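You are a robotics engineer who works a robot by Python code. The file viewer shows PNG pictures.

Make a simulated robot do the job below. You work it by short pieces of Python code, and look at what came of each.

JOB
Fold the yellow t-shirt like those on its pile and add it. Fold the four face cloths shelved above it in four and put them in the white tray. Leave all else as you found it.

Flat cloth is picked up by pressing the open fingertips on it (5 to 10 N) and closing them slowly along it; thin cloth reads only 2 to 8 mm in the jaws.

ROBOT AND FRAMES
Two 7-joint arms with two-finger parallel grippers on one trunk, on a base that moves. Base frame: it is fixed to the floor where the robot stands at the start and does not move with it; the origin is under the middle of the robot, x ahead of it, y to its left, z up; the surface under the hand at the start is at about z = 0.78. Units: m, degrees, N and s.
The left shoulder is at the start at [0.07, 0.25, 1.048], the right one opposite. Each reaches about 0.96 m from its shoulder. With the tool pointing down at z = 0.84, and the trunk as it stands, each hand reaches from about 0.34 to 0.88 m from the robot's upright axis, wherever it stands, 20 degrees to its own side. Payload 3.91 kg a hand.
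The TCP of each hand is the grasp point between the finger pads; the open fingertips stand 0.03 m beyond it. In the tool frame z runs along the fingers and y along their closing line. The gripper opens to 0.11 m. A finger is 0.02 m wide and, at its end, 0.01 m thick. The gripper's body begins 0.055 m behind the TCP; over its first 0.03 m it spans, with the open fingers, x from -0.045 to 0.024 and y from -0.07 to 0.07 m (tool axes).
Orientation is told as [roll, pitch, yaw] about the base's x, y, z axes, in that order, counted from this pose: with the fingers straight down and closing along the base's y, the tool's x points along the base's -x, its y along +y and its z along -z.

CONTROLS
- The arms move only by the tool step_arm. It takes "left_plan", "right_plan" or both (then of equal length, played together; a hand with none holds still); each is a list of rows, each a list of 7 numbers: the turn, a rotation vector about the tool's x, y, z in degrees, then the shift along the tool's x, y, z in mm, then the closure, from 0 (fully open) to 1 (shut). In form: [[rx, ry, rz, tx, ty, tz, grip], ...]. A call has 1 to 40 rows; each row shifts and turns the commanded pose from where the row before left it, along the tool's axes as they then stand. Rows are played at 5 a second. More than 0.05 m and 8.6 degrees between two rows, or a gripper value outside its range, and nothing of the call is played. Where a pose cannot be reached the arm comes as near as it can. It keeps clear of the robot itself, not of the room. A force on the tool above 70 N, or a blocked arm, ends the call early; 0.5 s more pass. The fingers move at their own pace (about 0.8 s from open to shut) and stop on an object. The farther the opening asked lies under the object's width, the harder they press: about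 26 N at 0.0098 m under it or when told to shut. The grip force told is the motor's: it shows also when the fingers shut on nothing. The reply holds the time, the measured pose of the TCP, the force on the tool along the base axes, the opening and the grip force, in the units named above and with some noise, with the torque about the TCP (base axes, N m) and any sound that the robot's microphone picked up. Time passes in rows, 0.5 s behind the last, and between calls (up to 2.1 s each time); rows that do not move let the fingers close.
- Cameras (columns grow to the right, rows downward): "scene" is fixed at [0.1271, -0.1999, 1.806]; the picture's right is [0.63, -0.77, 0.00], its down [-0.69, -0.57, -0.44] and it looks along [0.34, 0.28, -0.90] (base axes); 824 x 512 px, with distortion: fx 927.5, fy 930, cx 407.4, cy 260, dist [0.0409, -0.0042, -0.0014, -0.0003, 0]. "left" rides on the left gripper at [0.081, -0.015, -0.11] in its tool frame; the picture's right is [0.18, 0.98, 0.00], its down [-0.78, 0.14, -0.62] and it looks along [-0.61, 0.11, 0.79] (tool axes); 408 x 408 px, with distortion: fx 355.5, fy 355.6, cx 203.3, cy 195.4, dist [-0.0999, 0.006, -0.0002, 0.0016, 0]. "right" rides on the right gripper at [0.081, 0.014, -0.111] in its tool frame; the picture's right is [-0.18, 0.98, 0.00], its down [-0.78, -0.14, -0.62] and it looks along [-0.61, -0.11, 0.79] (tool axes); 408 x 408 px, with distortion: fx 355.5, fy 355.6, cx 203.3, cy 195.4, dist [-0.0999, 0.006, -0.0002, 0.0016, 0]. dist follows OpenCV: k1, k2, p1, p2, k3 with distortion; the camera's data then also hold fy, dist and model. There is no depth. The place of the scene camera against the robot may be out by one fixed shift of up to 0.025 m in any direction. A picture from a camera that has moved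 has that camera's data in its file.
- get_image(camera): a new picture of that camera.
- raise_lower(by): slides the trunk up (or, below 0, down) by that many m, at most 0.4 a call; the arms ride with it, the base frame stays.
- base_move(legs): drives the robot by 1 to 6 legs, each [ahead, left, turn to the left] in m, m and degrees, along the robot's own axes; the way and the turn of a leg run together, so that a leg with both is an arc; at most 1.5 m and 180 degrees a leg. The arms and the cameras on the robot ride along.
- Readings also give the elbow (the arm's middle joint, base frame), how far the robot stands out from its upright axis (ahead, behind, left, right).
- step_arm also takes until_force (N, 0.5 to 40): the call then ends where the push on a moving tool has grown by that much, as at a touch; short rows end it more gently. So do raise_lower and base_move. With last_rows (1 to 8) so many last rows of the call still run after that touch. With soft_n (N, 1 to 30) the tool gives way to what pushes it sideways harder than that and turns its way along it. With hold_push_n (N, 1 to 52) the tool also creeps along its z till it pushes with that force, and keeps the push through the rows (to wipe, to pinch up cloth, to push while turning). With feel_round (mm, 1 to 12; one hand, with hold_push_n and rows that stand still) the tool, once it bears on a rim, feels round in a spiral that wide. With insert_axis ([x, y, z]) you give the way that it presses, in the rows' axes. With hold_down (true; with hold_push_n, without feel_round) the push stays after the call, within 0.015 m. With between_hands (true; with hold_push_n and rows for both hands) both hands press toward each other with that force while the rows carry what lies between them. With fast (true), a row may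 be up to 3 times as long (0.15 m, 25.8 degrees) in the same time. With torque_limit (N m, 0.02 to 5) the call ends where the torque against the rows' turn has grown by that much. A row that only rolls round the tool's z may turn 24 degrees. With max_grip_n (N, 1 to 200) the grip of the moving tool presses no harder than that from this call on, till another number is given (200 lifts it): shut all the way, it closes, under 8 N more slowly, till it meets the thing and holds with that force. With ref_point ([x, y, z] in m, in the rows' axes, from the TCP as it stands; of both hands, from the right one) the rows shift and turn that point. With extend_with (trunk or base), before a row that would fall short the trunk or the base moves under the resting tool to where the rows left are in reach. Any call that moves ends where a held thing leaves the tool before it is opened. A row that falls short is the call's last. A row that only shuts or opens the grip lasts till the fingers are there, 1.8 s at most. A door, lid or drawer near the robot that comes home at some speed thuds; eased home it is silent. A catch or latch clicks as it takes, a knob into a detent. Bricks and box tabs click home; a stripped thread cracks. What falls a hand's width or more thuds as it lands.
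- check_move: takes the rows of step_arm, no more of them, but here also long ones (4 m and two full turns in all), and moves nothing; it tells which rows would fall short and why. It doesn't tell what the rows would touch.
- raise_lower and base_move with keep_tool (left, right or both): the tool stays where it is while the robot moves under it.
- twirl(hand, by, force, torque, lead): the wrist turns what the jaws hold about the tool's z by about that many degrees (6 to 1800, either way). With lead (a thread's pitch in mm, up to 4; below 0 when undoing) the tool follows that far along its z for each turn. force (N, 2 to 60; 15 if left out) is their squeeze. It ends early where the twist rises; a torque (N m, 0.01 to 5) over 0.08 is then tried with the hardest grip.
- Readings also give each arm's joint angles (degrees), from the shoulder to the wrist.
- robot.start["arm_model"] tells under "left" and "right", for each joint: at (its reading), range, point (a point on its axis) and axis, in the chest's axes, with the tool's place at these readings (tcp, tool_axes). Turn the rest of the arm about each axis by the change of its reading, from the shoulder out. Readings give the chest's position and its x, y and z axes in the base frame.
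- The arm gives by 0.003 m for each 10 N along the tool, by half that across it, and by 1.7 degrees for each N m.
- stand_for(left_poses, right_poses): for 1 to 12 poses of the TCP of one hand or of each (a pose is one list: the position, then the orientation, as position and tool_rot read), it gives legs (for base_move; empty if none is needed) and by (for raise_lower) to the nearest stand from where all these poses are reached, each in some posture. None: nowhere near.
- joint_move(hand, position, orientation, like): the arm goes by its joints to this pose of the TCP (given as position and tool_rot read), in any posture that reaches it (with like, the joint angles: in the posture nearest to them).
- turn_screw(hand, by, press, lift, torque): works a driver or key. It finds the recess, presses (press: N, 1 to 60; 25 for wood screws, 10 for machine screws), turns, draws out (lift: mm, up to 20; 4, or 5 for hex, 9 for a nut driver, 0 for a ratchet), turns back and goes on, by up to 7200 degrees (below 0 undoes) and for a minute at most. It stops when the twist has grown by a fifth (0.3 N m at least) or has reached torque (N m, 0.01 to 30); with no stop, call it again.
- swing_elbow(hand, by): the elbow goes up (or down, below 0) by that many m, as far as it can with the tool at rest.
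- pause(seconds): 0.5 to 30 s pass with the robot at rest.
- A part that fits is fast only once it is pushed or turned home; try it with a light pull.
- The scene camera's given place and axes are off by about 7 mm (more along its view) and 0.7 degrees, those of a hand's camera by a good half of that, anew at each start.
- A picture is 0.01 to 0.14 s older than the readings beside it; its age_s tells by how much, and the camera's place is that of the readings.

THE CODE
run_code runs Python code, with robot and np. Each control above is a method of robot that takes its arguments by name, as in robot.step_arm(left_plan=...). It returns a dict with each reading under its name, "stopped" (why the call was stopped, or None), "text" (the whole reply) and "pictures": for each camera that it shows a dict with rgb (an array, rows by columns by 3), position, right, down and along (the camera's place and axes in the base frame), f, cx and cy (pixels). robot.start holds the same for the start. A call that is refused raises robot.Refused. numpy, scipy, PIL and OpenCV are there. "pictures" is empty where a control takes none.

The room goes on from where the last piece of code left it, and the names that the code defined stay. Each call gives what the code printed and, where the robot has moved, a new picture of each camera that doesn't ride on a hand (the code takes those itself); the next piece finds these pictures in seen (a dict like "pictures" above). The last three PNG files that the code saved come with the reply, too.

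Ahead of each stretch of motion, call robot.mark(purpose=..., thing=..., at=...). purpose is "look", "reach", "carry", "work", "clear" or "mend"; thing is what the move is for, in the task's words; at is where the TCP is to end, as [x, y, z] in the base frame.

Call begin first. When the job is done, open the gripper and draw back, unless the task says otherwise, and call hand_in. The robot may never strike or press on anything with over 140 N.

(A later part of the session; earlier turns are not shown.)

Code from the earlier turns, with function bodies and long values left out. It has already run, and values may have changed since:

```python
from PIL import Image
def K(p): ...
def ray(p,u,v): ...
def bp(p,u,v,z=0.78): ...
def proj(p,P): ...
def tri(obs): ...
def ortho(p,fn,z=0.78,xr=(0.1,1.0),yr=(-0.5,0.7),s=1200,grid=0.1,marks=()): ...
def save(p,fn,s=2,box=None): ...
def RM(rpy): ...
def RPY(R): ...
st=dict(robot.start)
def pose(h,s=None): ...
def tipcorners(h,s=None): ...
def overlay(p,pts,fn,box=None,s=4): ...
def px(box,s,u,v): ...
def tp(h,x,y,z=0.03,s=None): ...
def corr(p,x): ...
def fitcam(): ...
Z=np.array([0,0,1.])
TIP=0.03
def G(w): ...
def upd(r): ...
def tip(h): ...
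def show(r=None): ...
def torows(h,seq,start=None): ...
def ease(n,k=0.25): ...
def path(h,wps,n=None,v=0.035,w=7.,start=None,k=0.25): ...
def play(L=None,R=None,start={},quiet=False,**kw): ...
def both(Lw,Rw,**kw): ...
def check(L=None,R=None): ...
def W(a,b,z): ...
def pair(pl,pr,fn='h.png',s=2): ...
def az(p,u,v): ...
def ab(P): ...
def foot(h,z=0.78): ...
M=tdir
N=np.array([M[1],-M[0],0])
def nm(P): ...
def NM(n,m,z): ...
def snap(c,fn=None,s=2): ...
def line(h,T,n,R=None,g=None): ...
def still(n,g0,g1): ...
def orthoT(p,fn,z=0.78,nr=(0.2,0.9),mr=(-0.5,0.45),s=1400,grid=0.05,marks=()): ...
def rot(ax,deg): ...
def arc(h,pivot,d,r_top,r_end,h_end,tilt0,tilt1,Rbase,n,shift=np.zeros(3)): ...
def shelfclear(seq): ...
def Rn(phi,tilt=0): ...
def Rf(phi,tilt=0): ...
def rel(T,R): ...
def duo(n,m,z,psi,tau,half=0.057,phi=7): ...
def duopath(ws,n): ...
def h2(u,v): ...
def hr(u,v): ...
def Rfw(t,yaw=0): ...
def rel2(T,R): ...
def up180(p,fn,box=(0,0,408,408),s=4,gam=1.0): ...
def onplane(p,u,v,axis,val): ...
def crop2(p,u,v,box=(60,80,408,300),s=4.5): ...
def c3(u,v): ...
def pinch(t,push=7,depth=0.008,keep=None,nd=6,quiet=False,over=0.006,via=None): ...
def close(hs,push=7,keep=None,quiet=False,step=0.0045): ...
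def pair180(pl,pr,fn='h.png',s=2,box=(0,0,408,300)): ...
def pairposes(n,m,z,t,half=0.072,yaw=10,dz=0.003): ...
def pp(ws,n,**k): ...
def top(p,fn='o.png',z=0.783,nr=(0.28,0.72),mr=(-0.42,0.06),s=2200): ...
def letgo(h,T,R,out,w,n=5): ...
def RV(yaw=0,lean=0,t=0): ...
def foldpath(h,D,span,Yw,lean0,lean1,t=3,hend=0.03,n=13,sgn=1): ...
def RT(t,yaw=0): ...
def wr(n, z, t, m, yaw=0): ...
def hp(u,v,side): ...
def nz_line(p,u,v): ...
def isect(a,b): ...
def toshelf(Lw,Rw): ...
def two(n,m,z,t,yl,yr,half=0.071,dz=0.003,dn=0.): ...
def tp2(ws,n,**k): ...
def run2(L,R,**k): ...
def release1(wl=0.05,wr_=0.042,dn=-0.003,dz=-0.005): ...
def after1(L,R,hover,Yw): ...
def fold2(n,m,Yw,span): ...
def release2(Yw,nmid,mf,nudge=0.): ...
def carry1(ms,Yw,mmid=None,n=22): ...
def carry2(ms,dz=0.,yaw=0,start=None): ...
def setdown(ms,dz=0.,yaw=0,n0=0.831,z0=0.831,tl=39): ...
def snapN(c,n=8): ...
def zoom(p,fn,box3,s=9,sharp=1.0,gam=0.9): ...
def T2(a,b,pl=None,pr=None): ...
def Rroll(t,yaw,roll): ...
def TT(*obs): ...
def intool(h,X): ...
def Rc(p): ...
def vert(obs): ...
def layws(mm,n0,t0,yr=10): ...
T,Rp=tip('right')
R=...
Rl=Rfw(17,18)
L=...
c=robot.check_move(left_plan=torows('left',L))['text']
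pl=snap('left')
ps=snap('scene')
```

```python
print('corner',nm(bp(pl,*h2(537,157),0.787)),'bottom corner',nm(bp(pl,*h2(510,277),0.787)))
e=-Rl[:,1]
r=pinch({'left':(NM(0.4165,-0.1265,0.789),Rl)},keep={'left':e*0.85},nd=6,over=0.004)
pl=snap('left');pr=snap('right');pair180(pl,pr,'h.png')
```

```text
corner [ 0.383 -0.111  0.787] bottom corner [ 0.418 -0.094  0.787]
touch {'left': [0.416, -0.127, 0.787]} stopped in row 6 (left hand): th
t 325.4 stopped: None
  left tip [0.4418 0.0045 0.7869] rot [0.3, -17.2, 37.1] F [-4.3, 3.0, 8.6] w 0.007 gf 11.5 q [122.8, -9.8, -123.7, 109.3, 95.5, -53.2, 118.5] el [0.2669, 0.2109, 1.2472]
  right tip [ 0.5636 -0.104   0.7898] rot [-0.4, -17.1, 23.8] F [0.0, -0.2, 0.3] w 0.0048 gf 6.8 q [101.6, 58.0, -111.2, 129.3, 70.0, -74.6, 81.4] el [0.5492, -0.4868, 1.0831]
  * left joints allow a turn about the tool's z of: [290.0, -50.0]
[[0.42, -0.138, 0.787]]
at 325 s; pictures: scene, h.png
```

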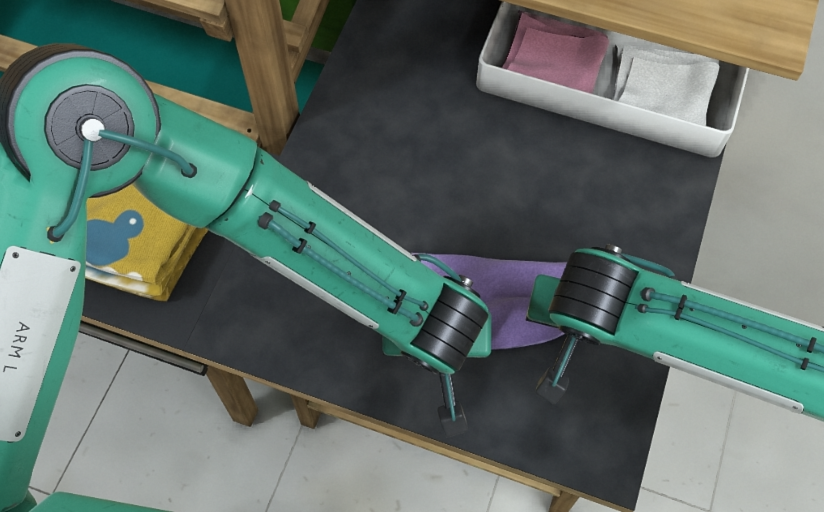

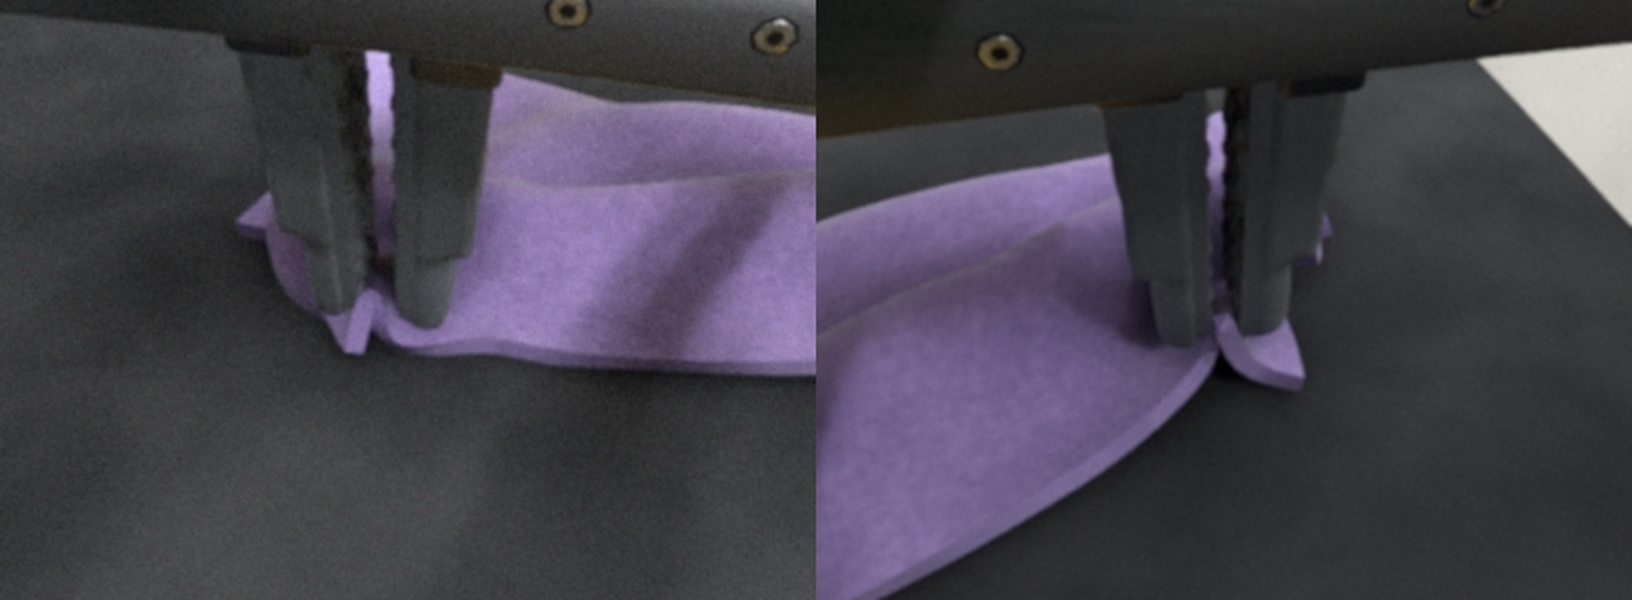

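```python
Lw=[(NM(0.44,-0.133,0.83),Rfw(20,12),1.),(NM(0.495,-0.118,0.88),Rfw(24,6),1.),(NM(0.57,-0.10,0.893),Rfw(28,4),1.)]
Rw=[(NM(0.508,-0.279,0.825),Rfw(20,10),1.),(NM(0.553,-0.268,0.872),Rfw(24,15),1.),(NM(0.612,-0.254,0.886),Rfw(28,18),1.)]
L=path('left',Lw,n=10);R=path('right',Rw,n=10)
Lw2=[(NM(0.505,-0.114,0.862),Rfw(24,5),1.),(NM(0.446,-0.126,0.803),Rfw(20,7),1.)]
Rw2=[(NM(0.548,-0.267,0.856),Rfw(24,17),1.),(NM(0.490,-0.279,0.797),Rfw(20,16),1.)]
L+=path('left',Lw2,n=9,start=L[-1]);R+=path('right',Rw2,n=9,start=R[-1])
print([round(float(np.linalg.norm(a[0]-b[0])),3) for a,b in zip(L,R)],shelfclear(L),shelfclear(R))
robot.mark(purpose='mend',thing='purple face cloth: first fold laid anew',at=(R[-1][0]-R[-1][1][:,2]*TIP).tolist())
run2(L,R)
ps=snap('scene');top(ps,z=0.787);pl=snap('left');pr=snap('right');pair180(pl,pr,'h.png')
```

```text
[0.163, 0.162, 0.161, 0.161, 0.161, 0.161, 0.161, 0.16, 0.16, 0.16, 0.16, 0.159, 0.159, 0.159, 0.159, 0.159, 0.159, 0.159, 0.159] 0.078 0.047
t 329.6 stopped: None
  left tip [0.464  0.0243 0.8009] rot [-0.3, -19.8, 25.6] F [0.2, 0.1, 0.3] w 0.0037 gf 25.6 q [122.8, -5.5, -124.2, 110.1, 90.1, -50.7, 107.3] el [0.2549, 0.2379, 1.2511]
  right tip [ 0.5539 -0.1059  0.7973] rot [0.1, -20.1, 35.0] F [0.5, 0.3, 1.0] w 0.0046 gf 6.6 q [101.3, 61.7, -110.3, 132.9, 67.4, -71.3, 71.1] el [0.538, -0.51, 1.0791]
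  * left joints allow a turn about the tool's z of: [280.0, -60.0]
  * right joints allow a turn about the tool's z of: [100.0, -250.0]
at 330 s; pictures: scene, o.png, h.png
```

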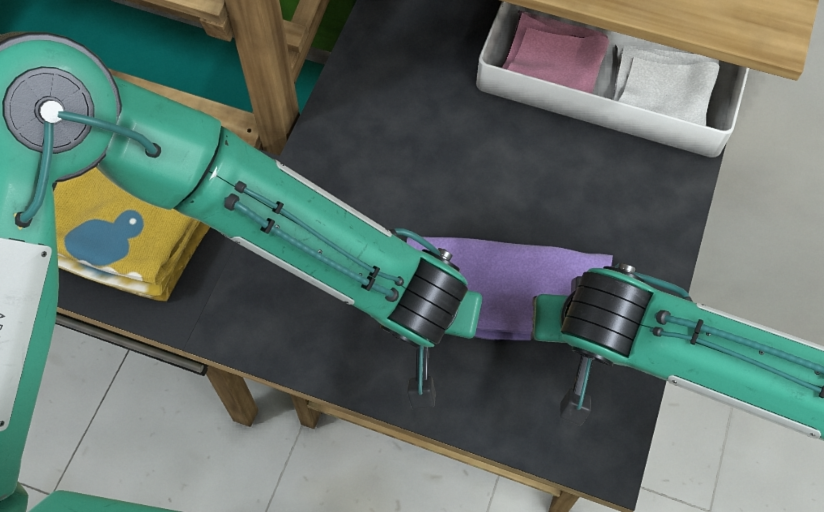

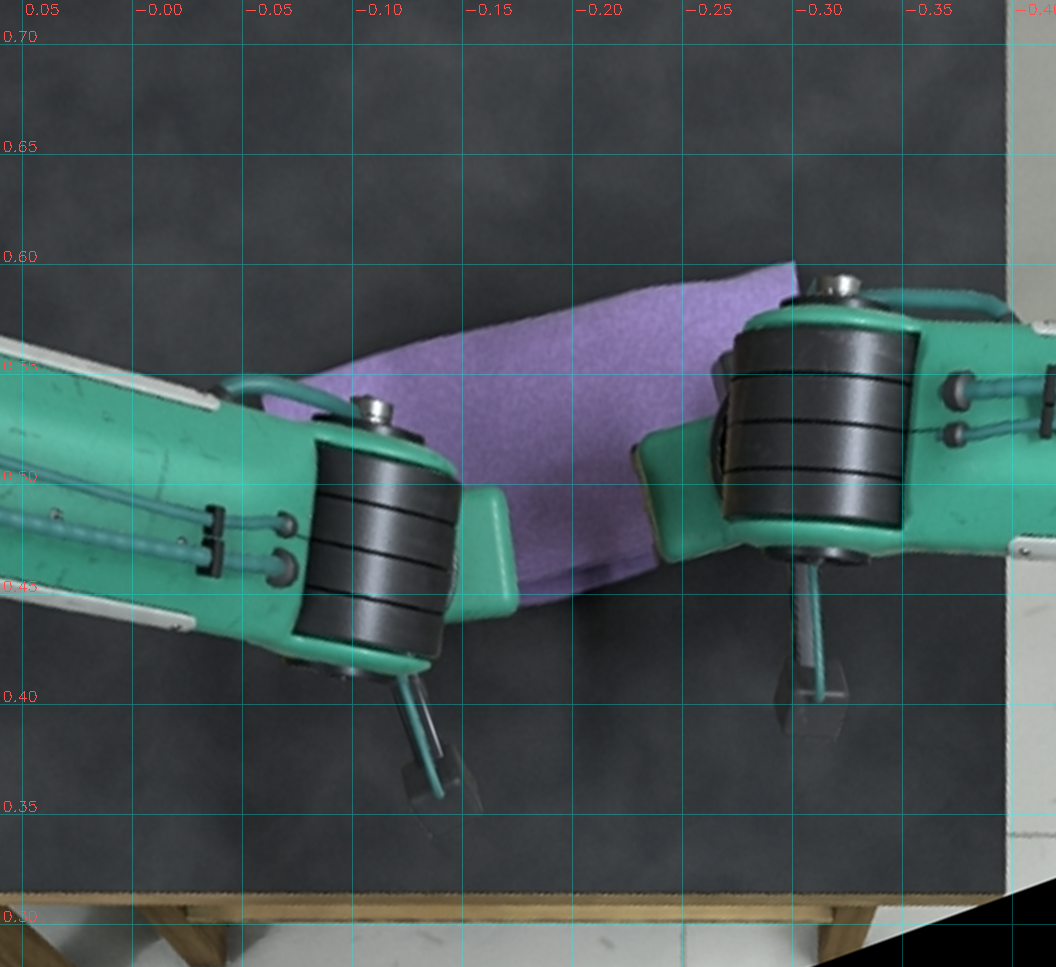

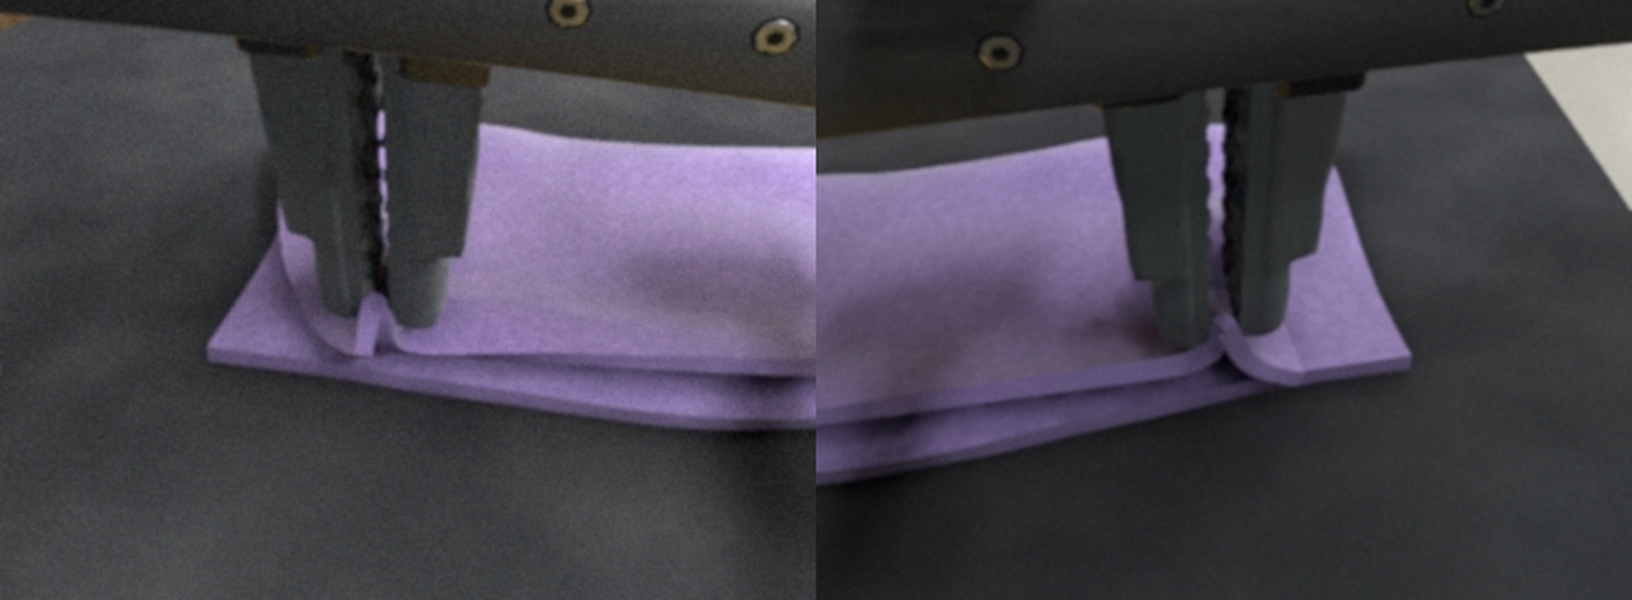

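```python
L,R=release1(0.046,0.040,dn=-0.001,dz=-0.004)
Yw=13;D=rot(Z,Yw)@M
hover=NM(0.535,-0.294,0.83)
L2=path('left',[(L[-1][0]+0.04*Z-0.006*N+0.008*M,None,None),(NM(0.47,-0.07,1.05),Rfw(30,-6),G(0.06)),(NM(0.54,-0.105,1.32),Rfw(42,-17),G(0.08)),(NM(0.645,-0.135,1.372),Rfw(48,-22),G(0.08))],n=23,start=L[-1])
R2=path('right',[(R[-1][0]+0.028*Z+0.003*N,None,None),(hover,RV(Yw,-8,6),G(0.042))],n=10,start=R[-1]);R2+= [R2[-1]]*13
c=robot.check_move(left_plan=torows('left',L+L2),right_plan=torows('right',R+R2))['text'];print(c,shelfclear(R2))
if 'every row' in c:
    robot.mark(purpose='clear',thing='purple face cloth: first fold',at=(L[-1][0]+[0,0,0.06]).tolist())
    play(L,R,quiet=True)
    robot.mark(purpose='reach',thing='purple face cloth: right end',at=(hover-[0,0,0.017]).tolist())
    play(L2,R2)
ps=snap('scene');top(ps,z=0.787);pr=snap('right');overlay(pr,foot('right',0.787),'r.png',None,2)
PL12=snap('left');up180(PL12,'l.png',(0,0,408,300),3.5,0.9)
```

```text
every row is in reach 0.065
t 336.5 stopped: None
  left tip [0.6526 0.0792 1.3721] rot [0.1, -47.9, -3.2] F [-0.7, 0.6, 0.4] w 0.0792 gf 0.1 q [138.0, -3.1, -94.8, 44.7, 114.1, -72.4, 21.0] el [0.1869, 0.2139, 1.3401]
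  right tip [ 0.6011 -0.1059  0.8303] rot [7.8, -6.1, 31.2] F [0.1, 0.1, 0.2] w 0.0428 gf 0.0 q [104.5, 61.2, -106.9, 116.5, 93.9, -73.3, 53.0] el [0.5382, -0.5079, 1.0919]
  * left joints allow a turn about the tool's z of: [190.0, -160.0]
  * right joints allow a turn about the tool's z of: [120.0, -220.0]
at 336 s; pictures: scene, o.png, r.png, l.png
```

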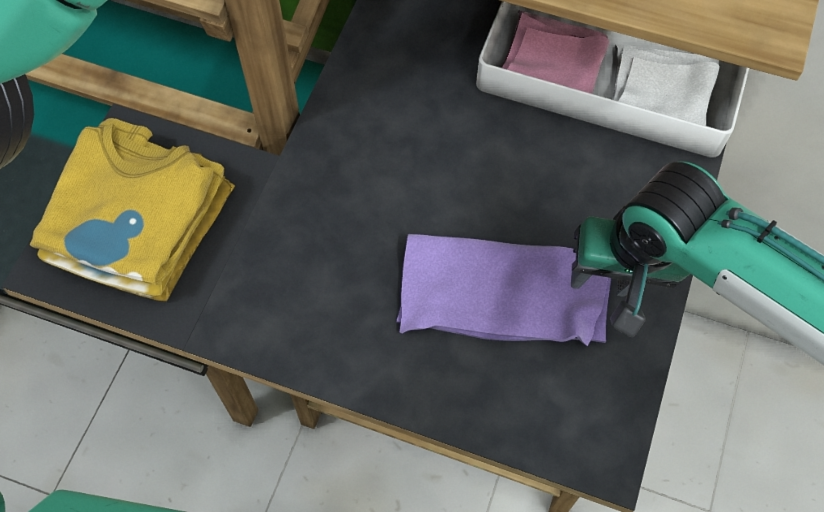

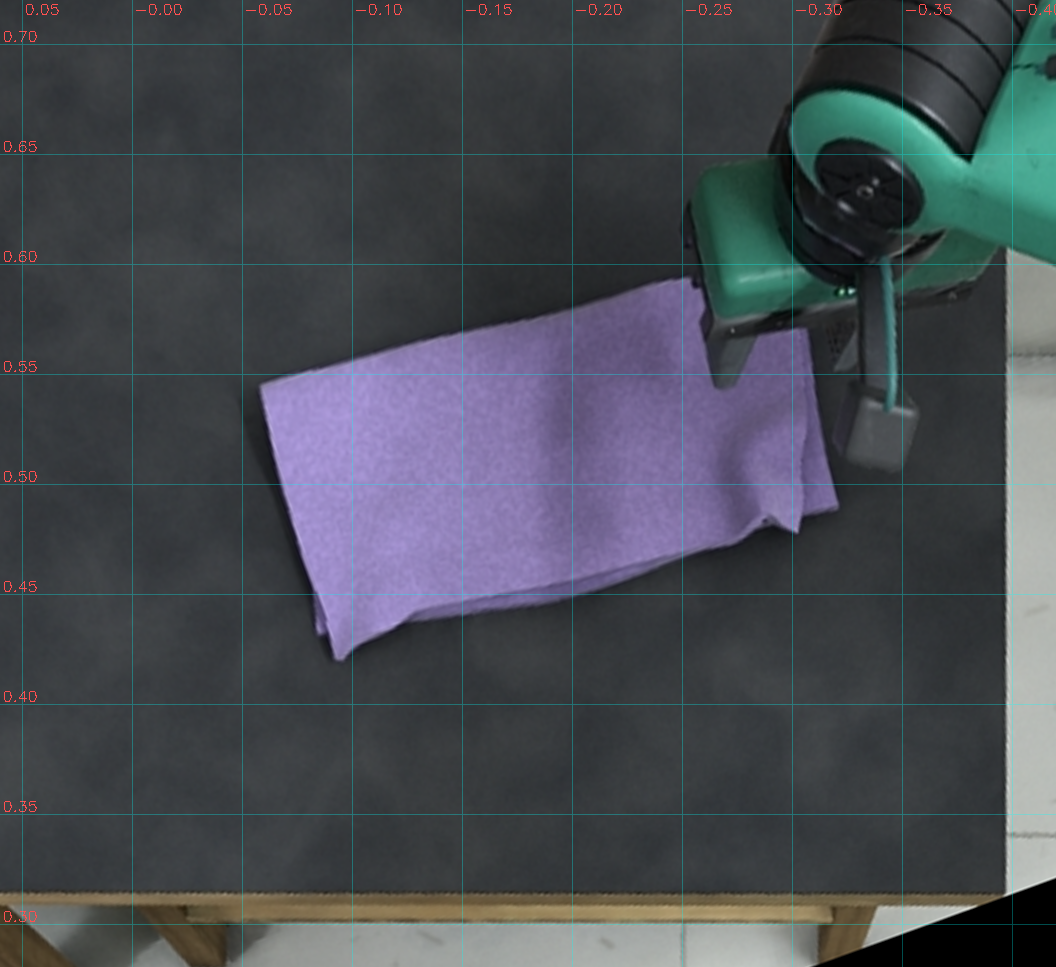

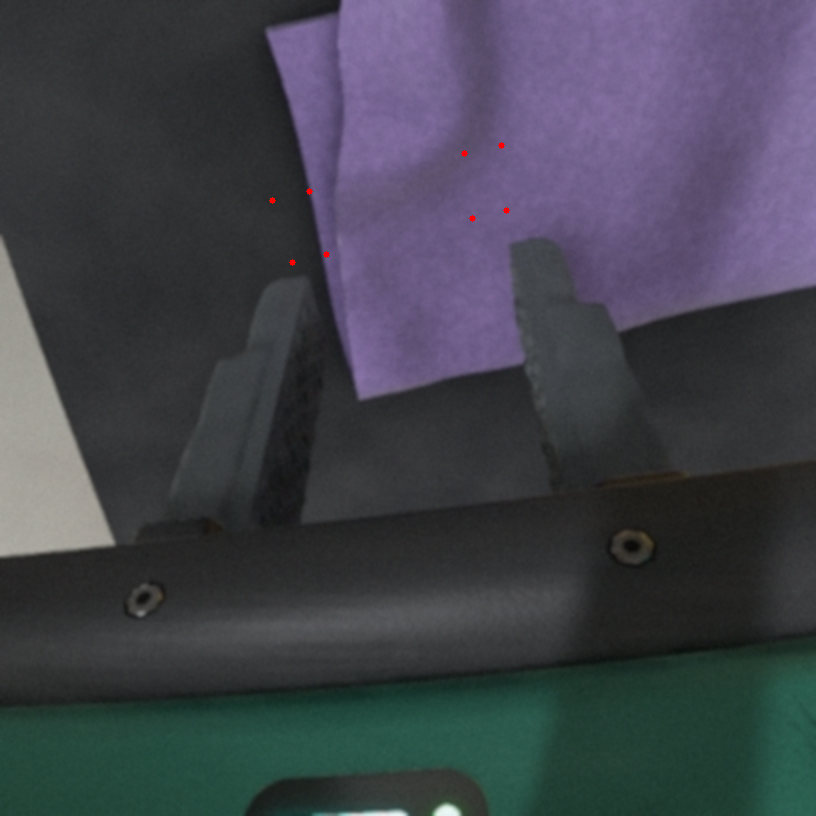

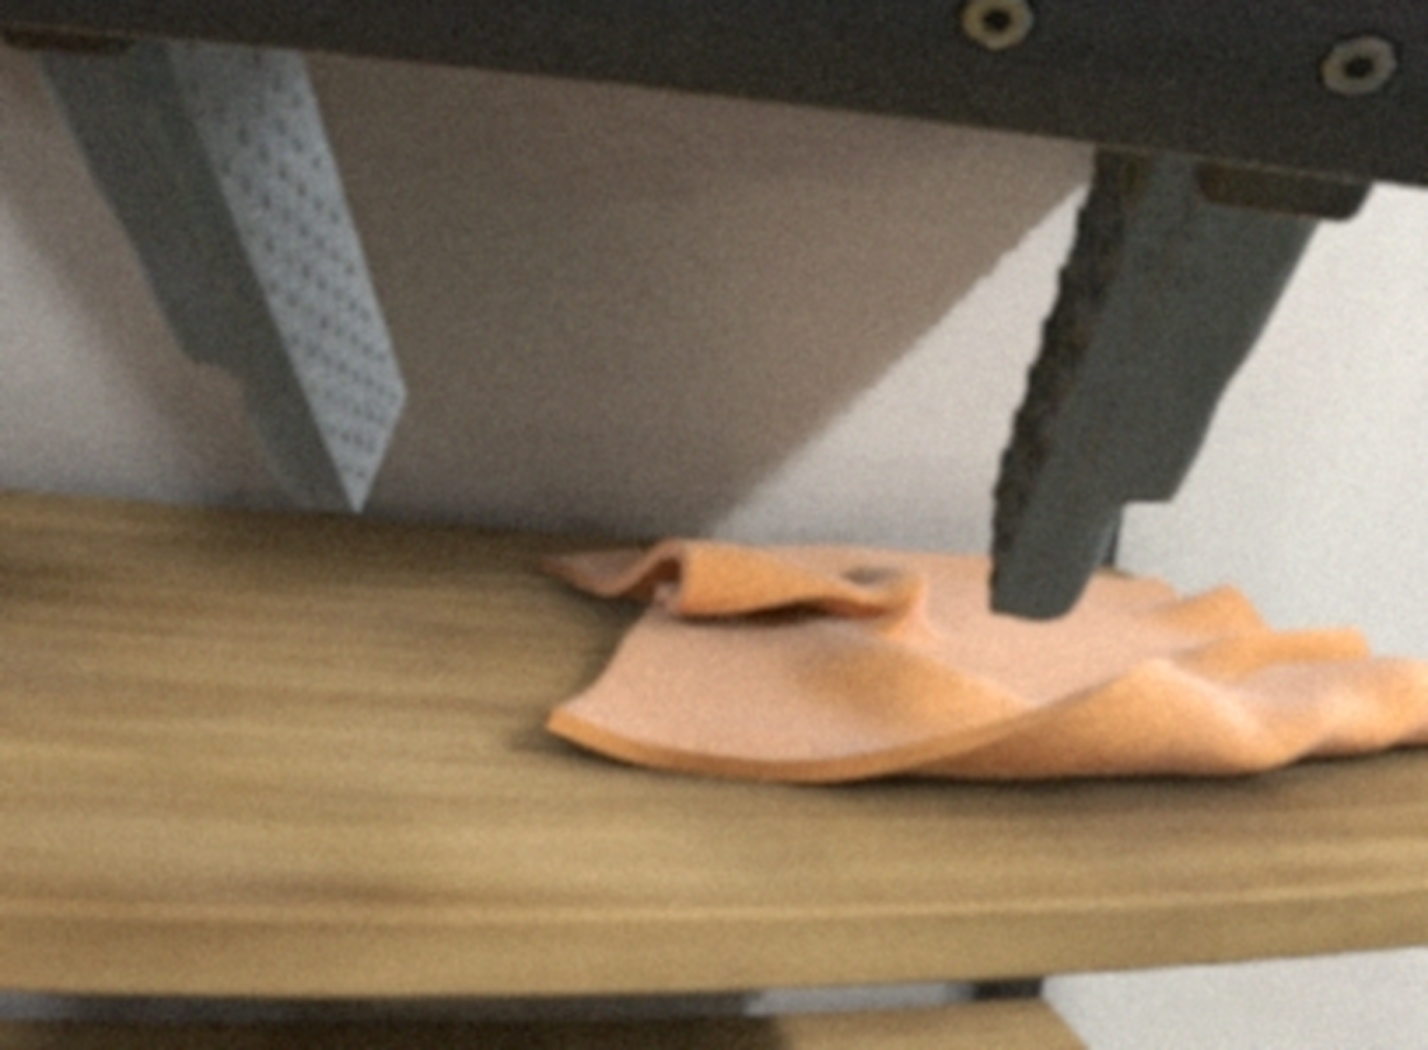

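```python
Yw=14;D=rot(Z,Yw)@M
ok=fold2(0.543,-0.293,Yw,0.179);print(ok)
ps=snap('scene');top(ps,z=0.79);pr=snap('right','r.png');print(nm(tip('right')[0]))
```

```text
touch {'right': [0.543, -0.293, 0.783]} stopped in row 8 (right hand): t
held 0.0109 25.9 [ 0.54  -0.278  0.781]
every row is in reach 0.059
t 345.7 stopped: None
  left tip [0.6518 0.0801 1.3732] rot [0.1, -48.0, -3.1] F [-0.4, 0.8, 0.1] w 0.0792 gf 0.1 q [138.1, -3.0, -94.9, 45.2, 114.0, -72.2, 21.3] el [0.186, 0.2142, 1.3421]
  right tip [0.5025 0.0616 0.8089] rot [-39.5, -2.3, 34.8] F [0.3, -0.1, -0.1] w 0.0105 gf 26.0 q [106.8, 4.9, -119.3, 96.9, 96.4, -100.1, 81.7] el [0.53, -0.1361, 1.153]
  * right joints allow a turn about the tool's z of: [90.0, -250.0]
True
[ 0.495 -0.104  0.809]
at 346 s; pictures: scene, o.png, r.png
```

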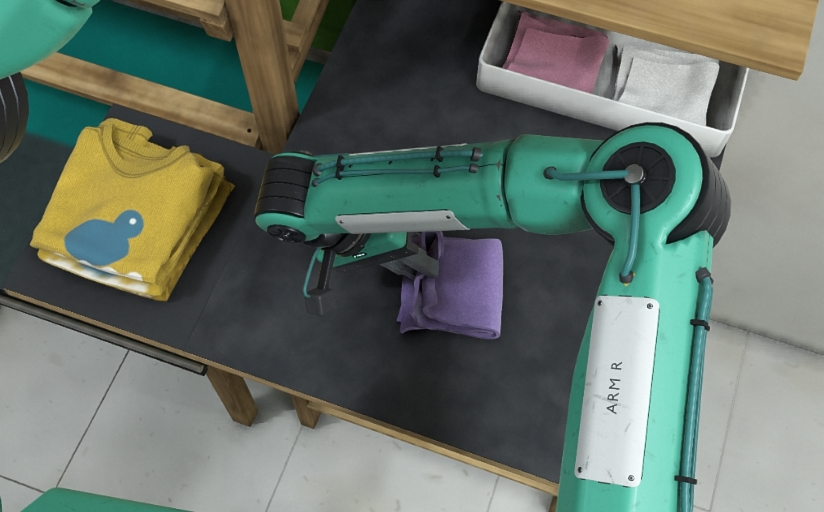

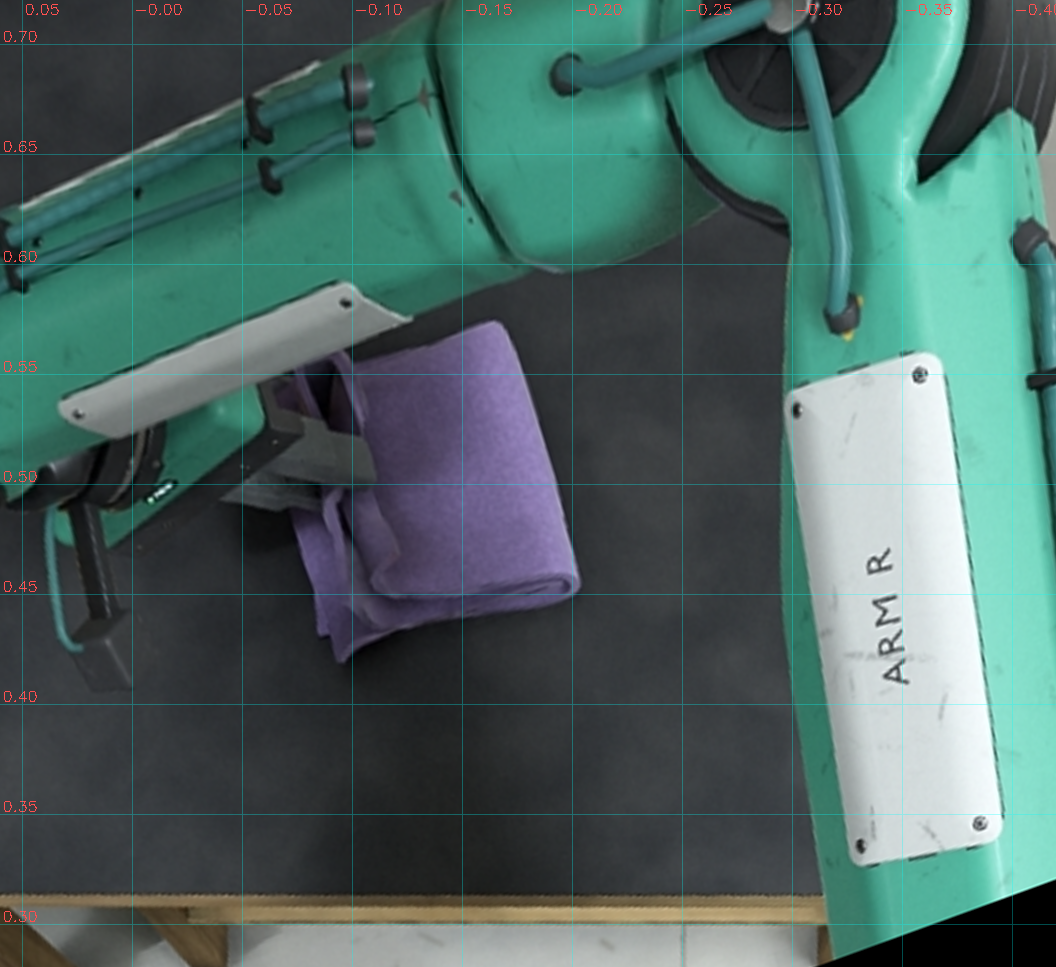

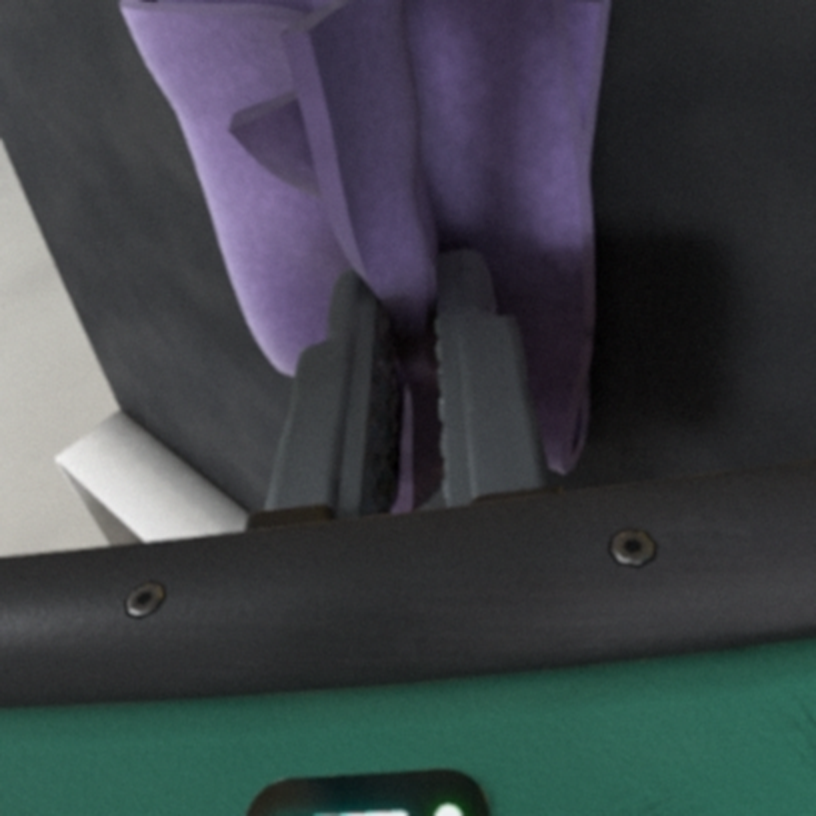

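```python
release2(15,0.508,-0.1845,-0.002)
ps=snap('scene');top(ps,z=0.79);pr=snap('right');overlay(pr,foot('right',0.79),'r.png',None,2)
```

```text
every row is in reach 15
t 349.3 stopped: None
  left tip [0.6523 0.0795 1.373 ] rot [0.1, -48.0, -3.1] F [-0.8, 0.9, 0.0] w 0.0792 gf 0.0 q [138.0, -2.9, -94.9, 45.2, 114.0, -72.2, 21.3] el [0.186, 0.215, 1.342]
  right tip [0.5355 0.0053 0.8406] rot [12.0, -2.8, 33.3] F [0.4, 0.4, 0.5] w 0.0469 gf 0.0 q [101.2, 45.9, -102.1, 114.0, 98.1, -71.2, 63.2] el [0.575, -0.4072, 1.0999]
  * right joints allow a turn about the tool's z of: [110.0, -230.0]
at 349 s; pictures: scene, o.png, r.png
```

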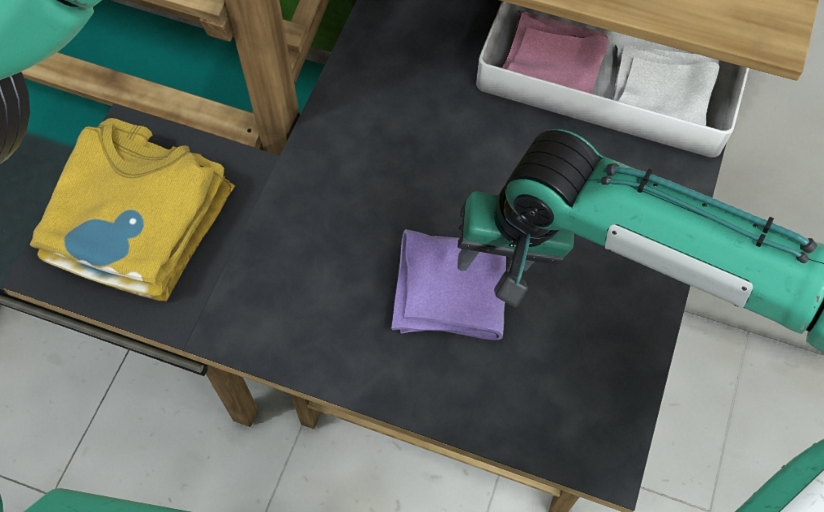

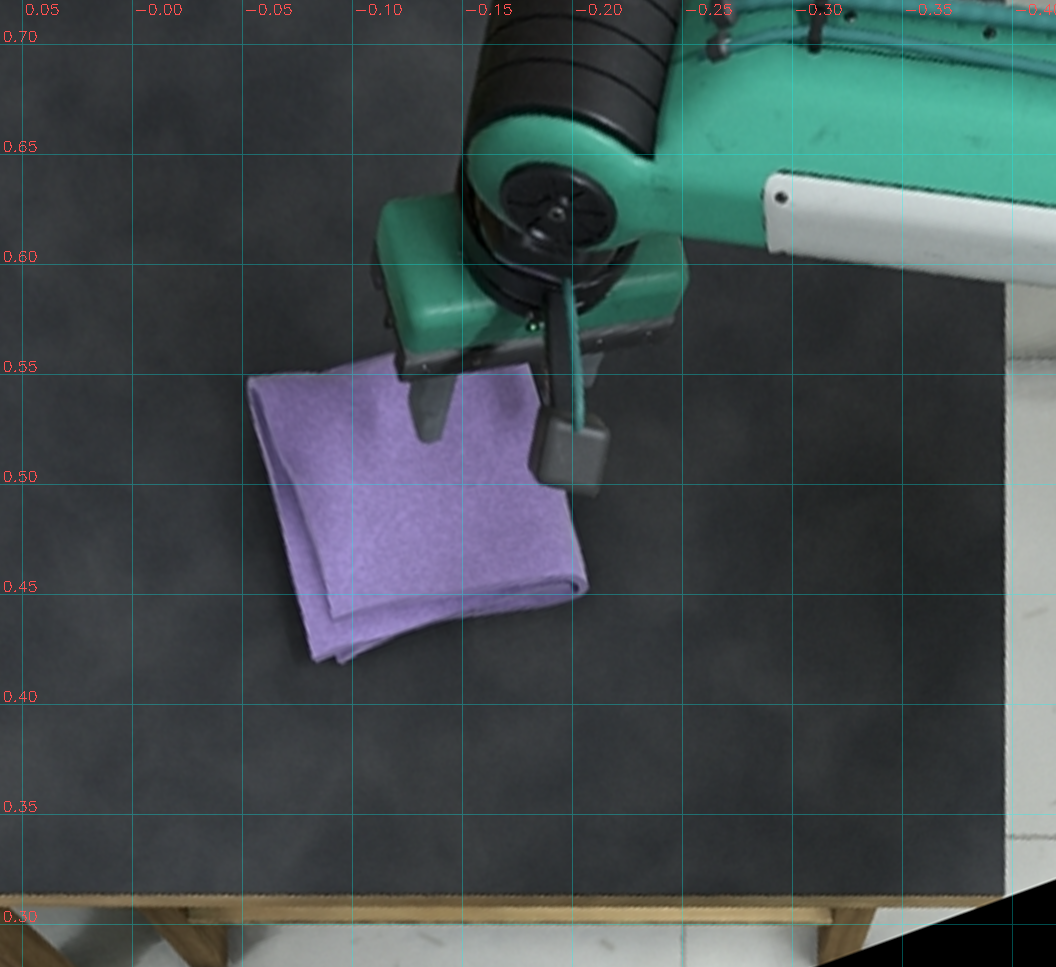

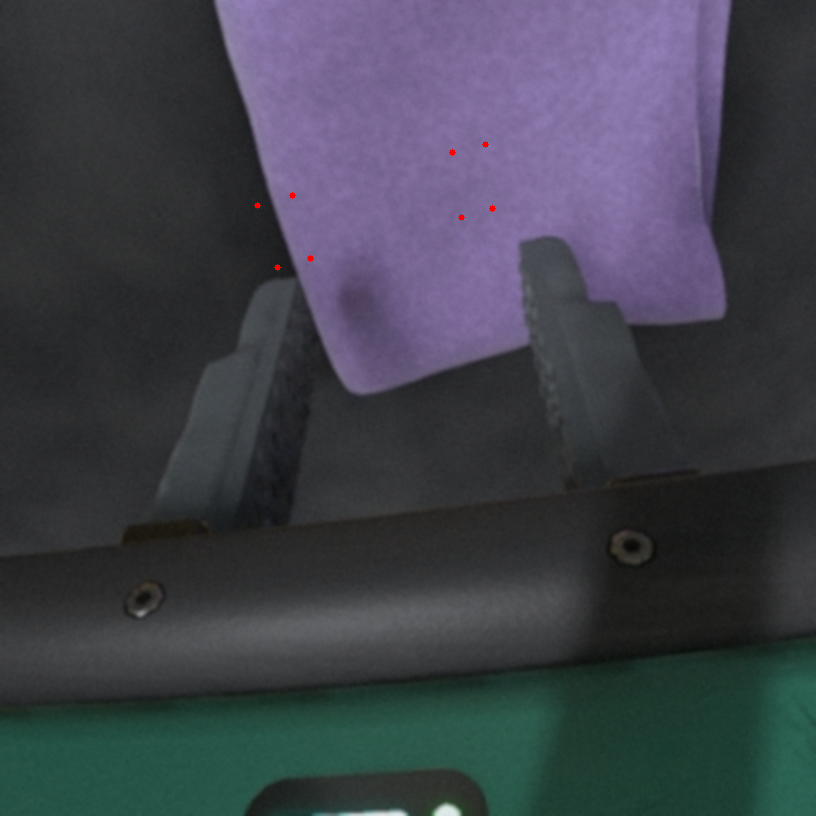

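```python
Yw=15;D=rot(Z,Yw)@M
robot.mark(purpose='reach',thing='purple face cloth (folded)',at=NM(0.51,-0.174,0.815).tolist())
r=pinch({'right':(NM(0.5095,-0.1735,0.786),RV(Yw,-12,0))},keep={'right':D*0.8},nd=8)
def carry2b(ms,start=None,dz=0.018):
    return path('right',[(NM(0.76,ms,0.972),RT(81),1.),(NM(0.88,ms,0.969),RT(81),1.),(NM(0.914,ms,0.955),RT(78),1.),(NM(0.910,ms,0.903+dz),RT(70),1.),(NM(0.875,ms,0.865+dz),RT(59),1.),(NM(0.848,ms,0.84+dz),RT(50),1.)],n=18,start=start)
ms=-0.157
R=carry1(ms,Yw);R2=carry2b(ms,start=R[-1])
c=robot.check_move(right_plan=torows('right',R+R2))['text'];print(c)
if 'every row' in c and st['right_gripper_width']>0.008:
    robot.mark(purpose='carry',thing='purple face cloth (folded)',at=NM(0.81,ms,0.87).tolist())
    play(R=R)
ps=snap('scene');pr=snap('right','r.png')
```

```text
touch {'right': [0.51, -0.174, 0.784]} stopped in row 8 (right hand): t
t 355.4 stopped: None
  left tip [0.6523 0.0789 1.3732] rot [0.2, -48.0, -3.2] F [-0.8, 0.7, 0.3] w 0.0792 gf 0.0 q [138.0, -3.0, -94.9, 45.1, 114.0, -72.2, 21.2] el [0.1861, 0.214, 1.3419]
  right tip [0.5308 0.0113 0.7867] rot [11.6, -0.1, 34.1] F [3.1, -3.0, 6.9] w 0.0104 gf 24.9 q [96.3, 43.4, -104.4, 111.6, 95.7, -68.5, 62.4] el [0.5821, -0.389, 1.0751]
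  * right joints allow a turn about the tool's z of: [110.0, -230.0]
[[0.506, -0.16, 0.787]]
every row is in reach
t 360.9 stopped: None
  left tip [0.6524 0.0791 1.3731] rot [0.1, -47.9, -3.1] F [-0.5, 0.8, 0.1] w 0.0792 gf 0.1 q [138.0, -3.0, -94.8, 45.2, 113.9, -72.2, 21.3] el [0.1861, 0.214, 1.3419]
  right tip [0.7087 0.0882 0.9477] rot [75.7, 0.2, -66.4] F [0.2, -0.2, 0.3] w 0.0092 gf 21.6 q [72.9, 38.4, -76.1, 113.8, 4.4, -82.3, 169.7] el [0.5761, -0.36, 0.9561]
  * right joints allow a turn about the tool's z of: [70.0, -360.0]
at 361 s; pictures: scene, r.png
```

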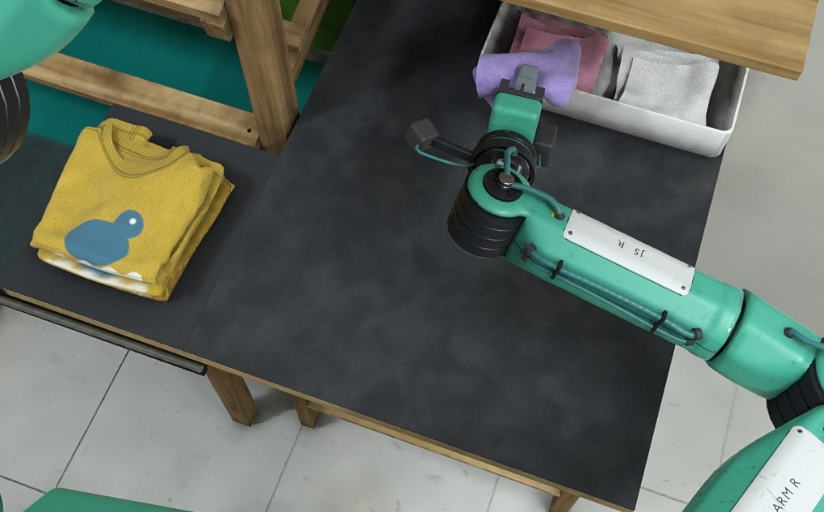

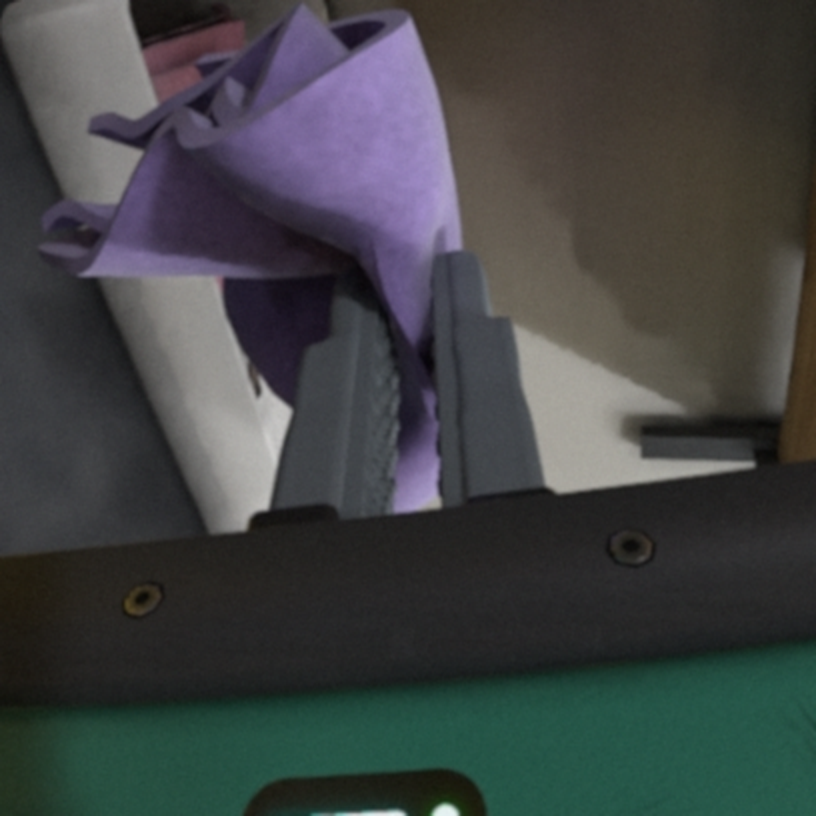

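```python
T,_=tip('right');print(nm(T))
for q,dm in[((45,230),0.05),((92,127),0.055),((200,62),0.055),((400,15),0.06),((305,8),0.06),((225,300),-0.05),((290,400),-0.055)]:
    print(q,nm(onplane(pr,*h2(*q),M,nm(T)[1]+dm)-T))
Image.fromarray(ps['rgb']).crop((430,0,680,160)).resize((1250,800),Image.LANCZOS).save('s.png')
print([nm(bp(ps,u,v,z)-T).tolist() for u,v,z in[(578,44,0.93),(578,44,0.90),(480,58,0.93),(565,104,0.87)]])
```

```text
[ 0.699 -0.145  0.948]
(45, 230) [-0.086  0.05  -0.009]
(92, 127) [-0.061  0.055 -0.019]
(200, 62) [-0.009  0.055 -0.033]
(400, 15) [-0.041  0.06   0.018]
(305, 8) [ 0.011  0.06  -0.017]
(225, 300) [ 0.098 -0.05  -0.118]
(290, 400) [ 0.033 -0.055 -0.061]
[[0.076, -0.041, -0.018], [0.102, -0.039, -0.048], [0.019, 0.06, -0.018], [0.034, -0.047, -0.078]]
at 361 s; pictures: s.png
```

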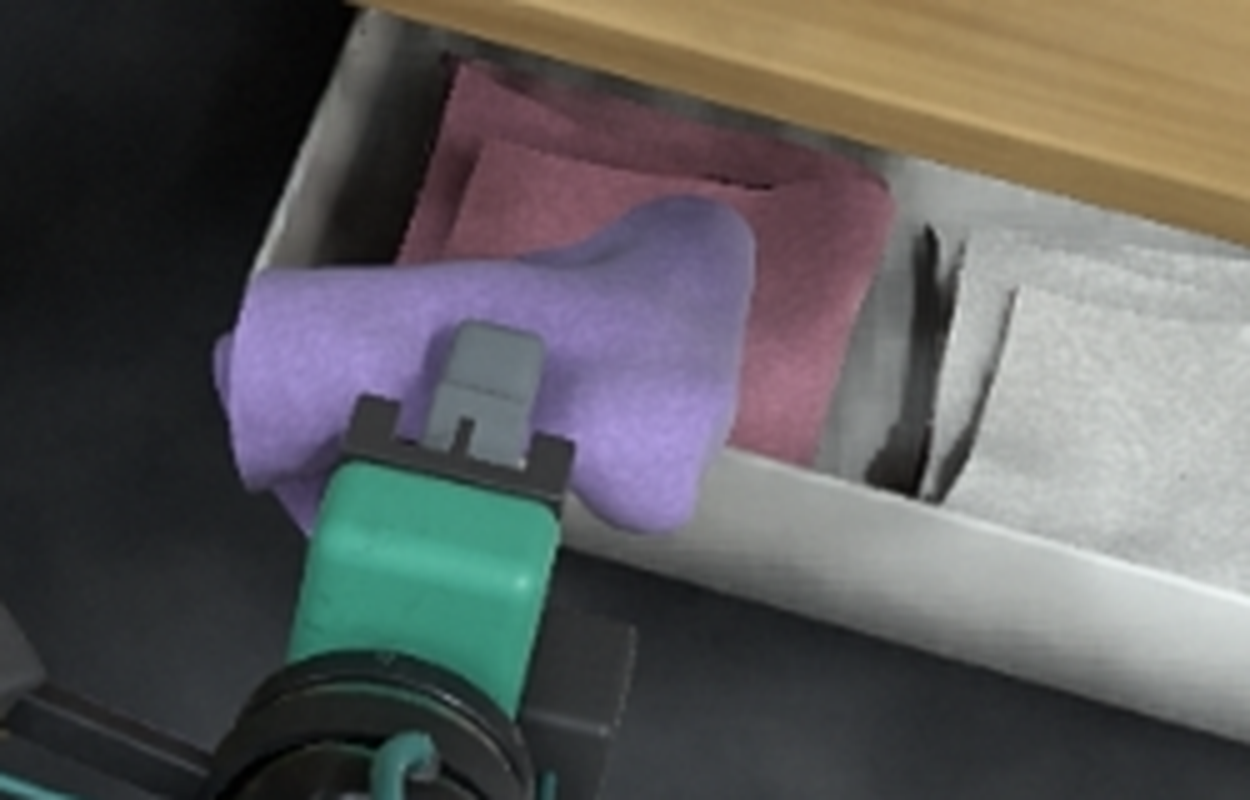

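```python
R2=path('right',[(NM(0.76,ms,0.972),RT(81),1.),(NM(0.865,ms,0.968),RT(81),1.),(NM(0.896,ms,0.950),RT(76),1.),(NM(0.898,ms,0.921),RT(68),1.),(NM(0.872,ms,0.883),RT(58),1.),(NM(0.846,ms,0.858),RT(50),1.)],n=18)
c=robot.check_move(right_plan=torows('right',R2))['text'];print(c)
if 'every row' in c: play(R=R2)
ps=snap('scene');pr=snap('right');Image.fromarray((255*(pr['rgb']/255.)**0.7).astype(np.uint8)).resize((1020,1020),Image.LANCZOS).rotate(90).save('r.png')
Image.fromarray(ps['rgb']).crop((430,0,780,200)).resize((1400,800),Image.LANCZOS).save('s.png')
```

```text
every row is in reach
t 365.2 stopped: None
  left tip [0.6523 0.0792 1.3731] rot [0.1, -48.0, -3.1] F [-0.8, 0.9, 0.3] w 0.0792 gf 0.0 q [138.1, -3.0, -94.8, 45.2, 113.9, -72.2, 21.4] el [0.1861, 0.214, 1.3419]
  right tip [0.8523 0.124  0.8584] rot [50.0, 0.1, -71.4] F [0.5, -0.3, 0.2] w 0.0092 gf 21.1 q [64.3, 22.1, -51.6, 75.7, 19.8, -75.8, 140.4] el [0.5551, -0.26, 0.895]
  * right joints allow a turn about the tool's z of: [80.0, -360.0]
at 365 s; pictures: scene, r.png, s.png
```

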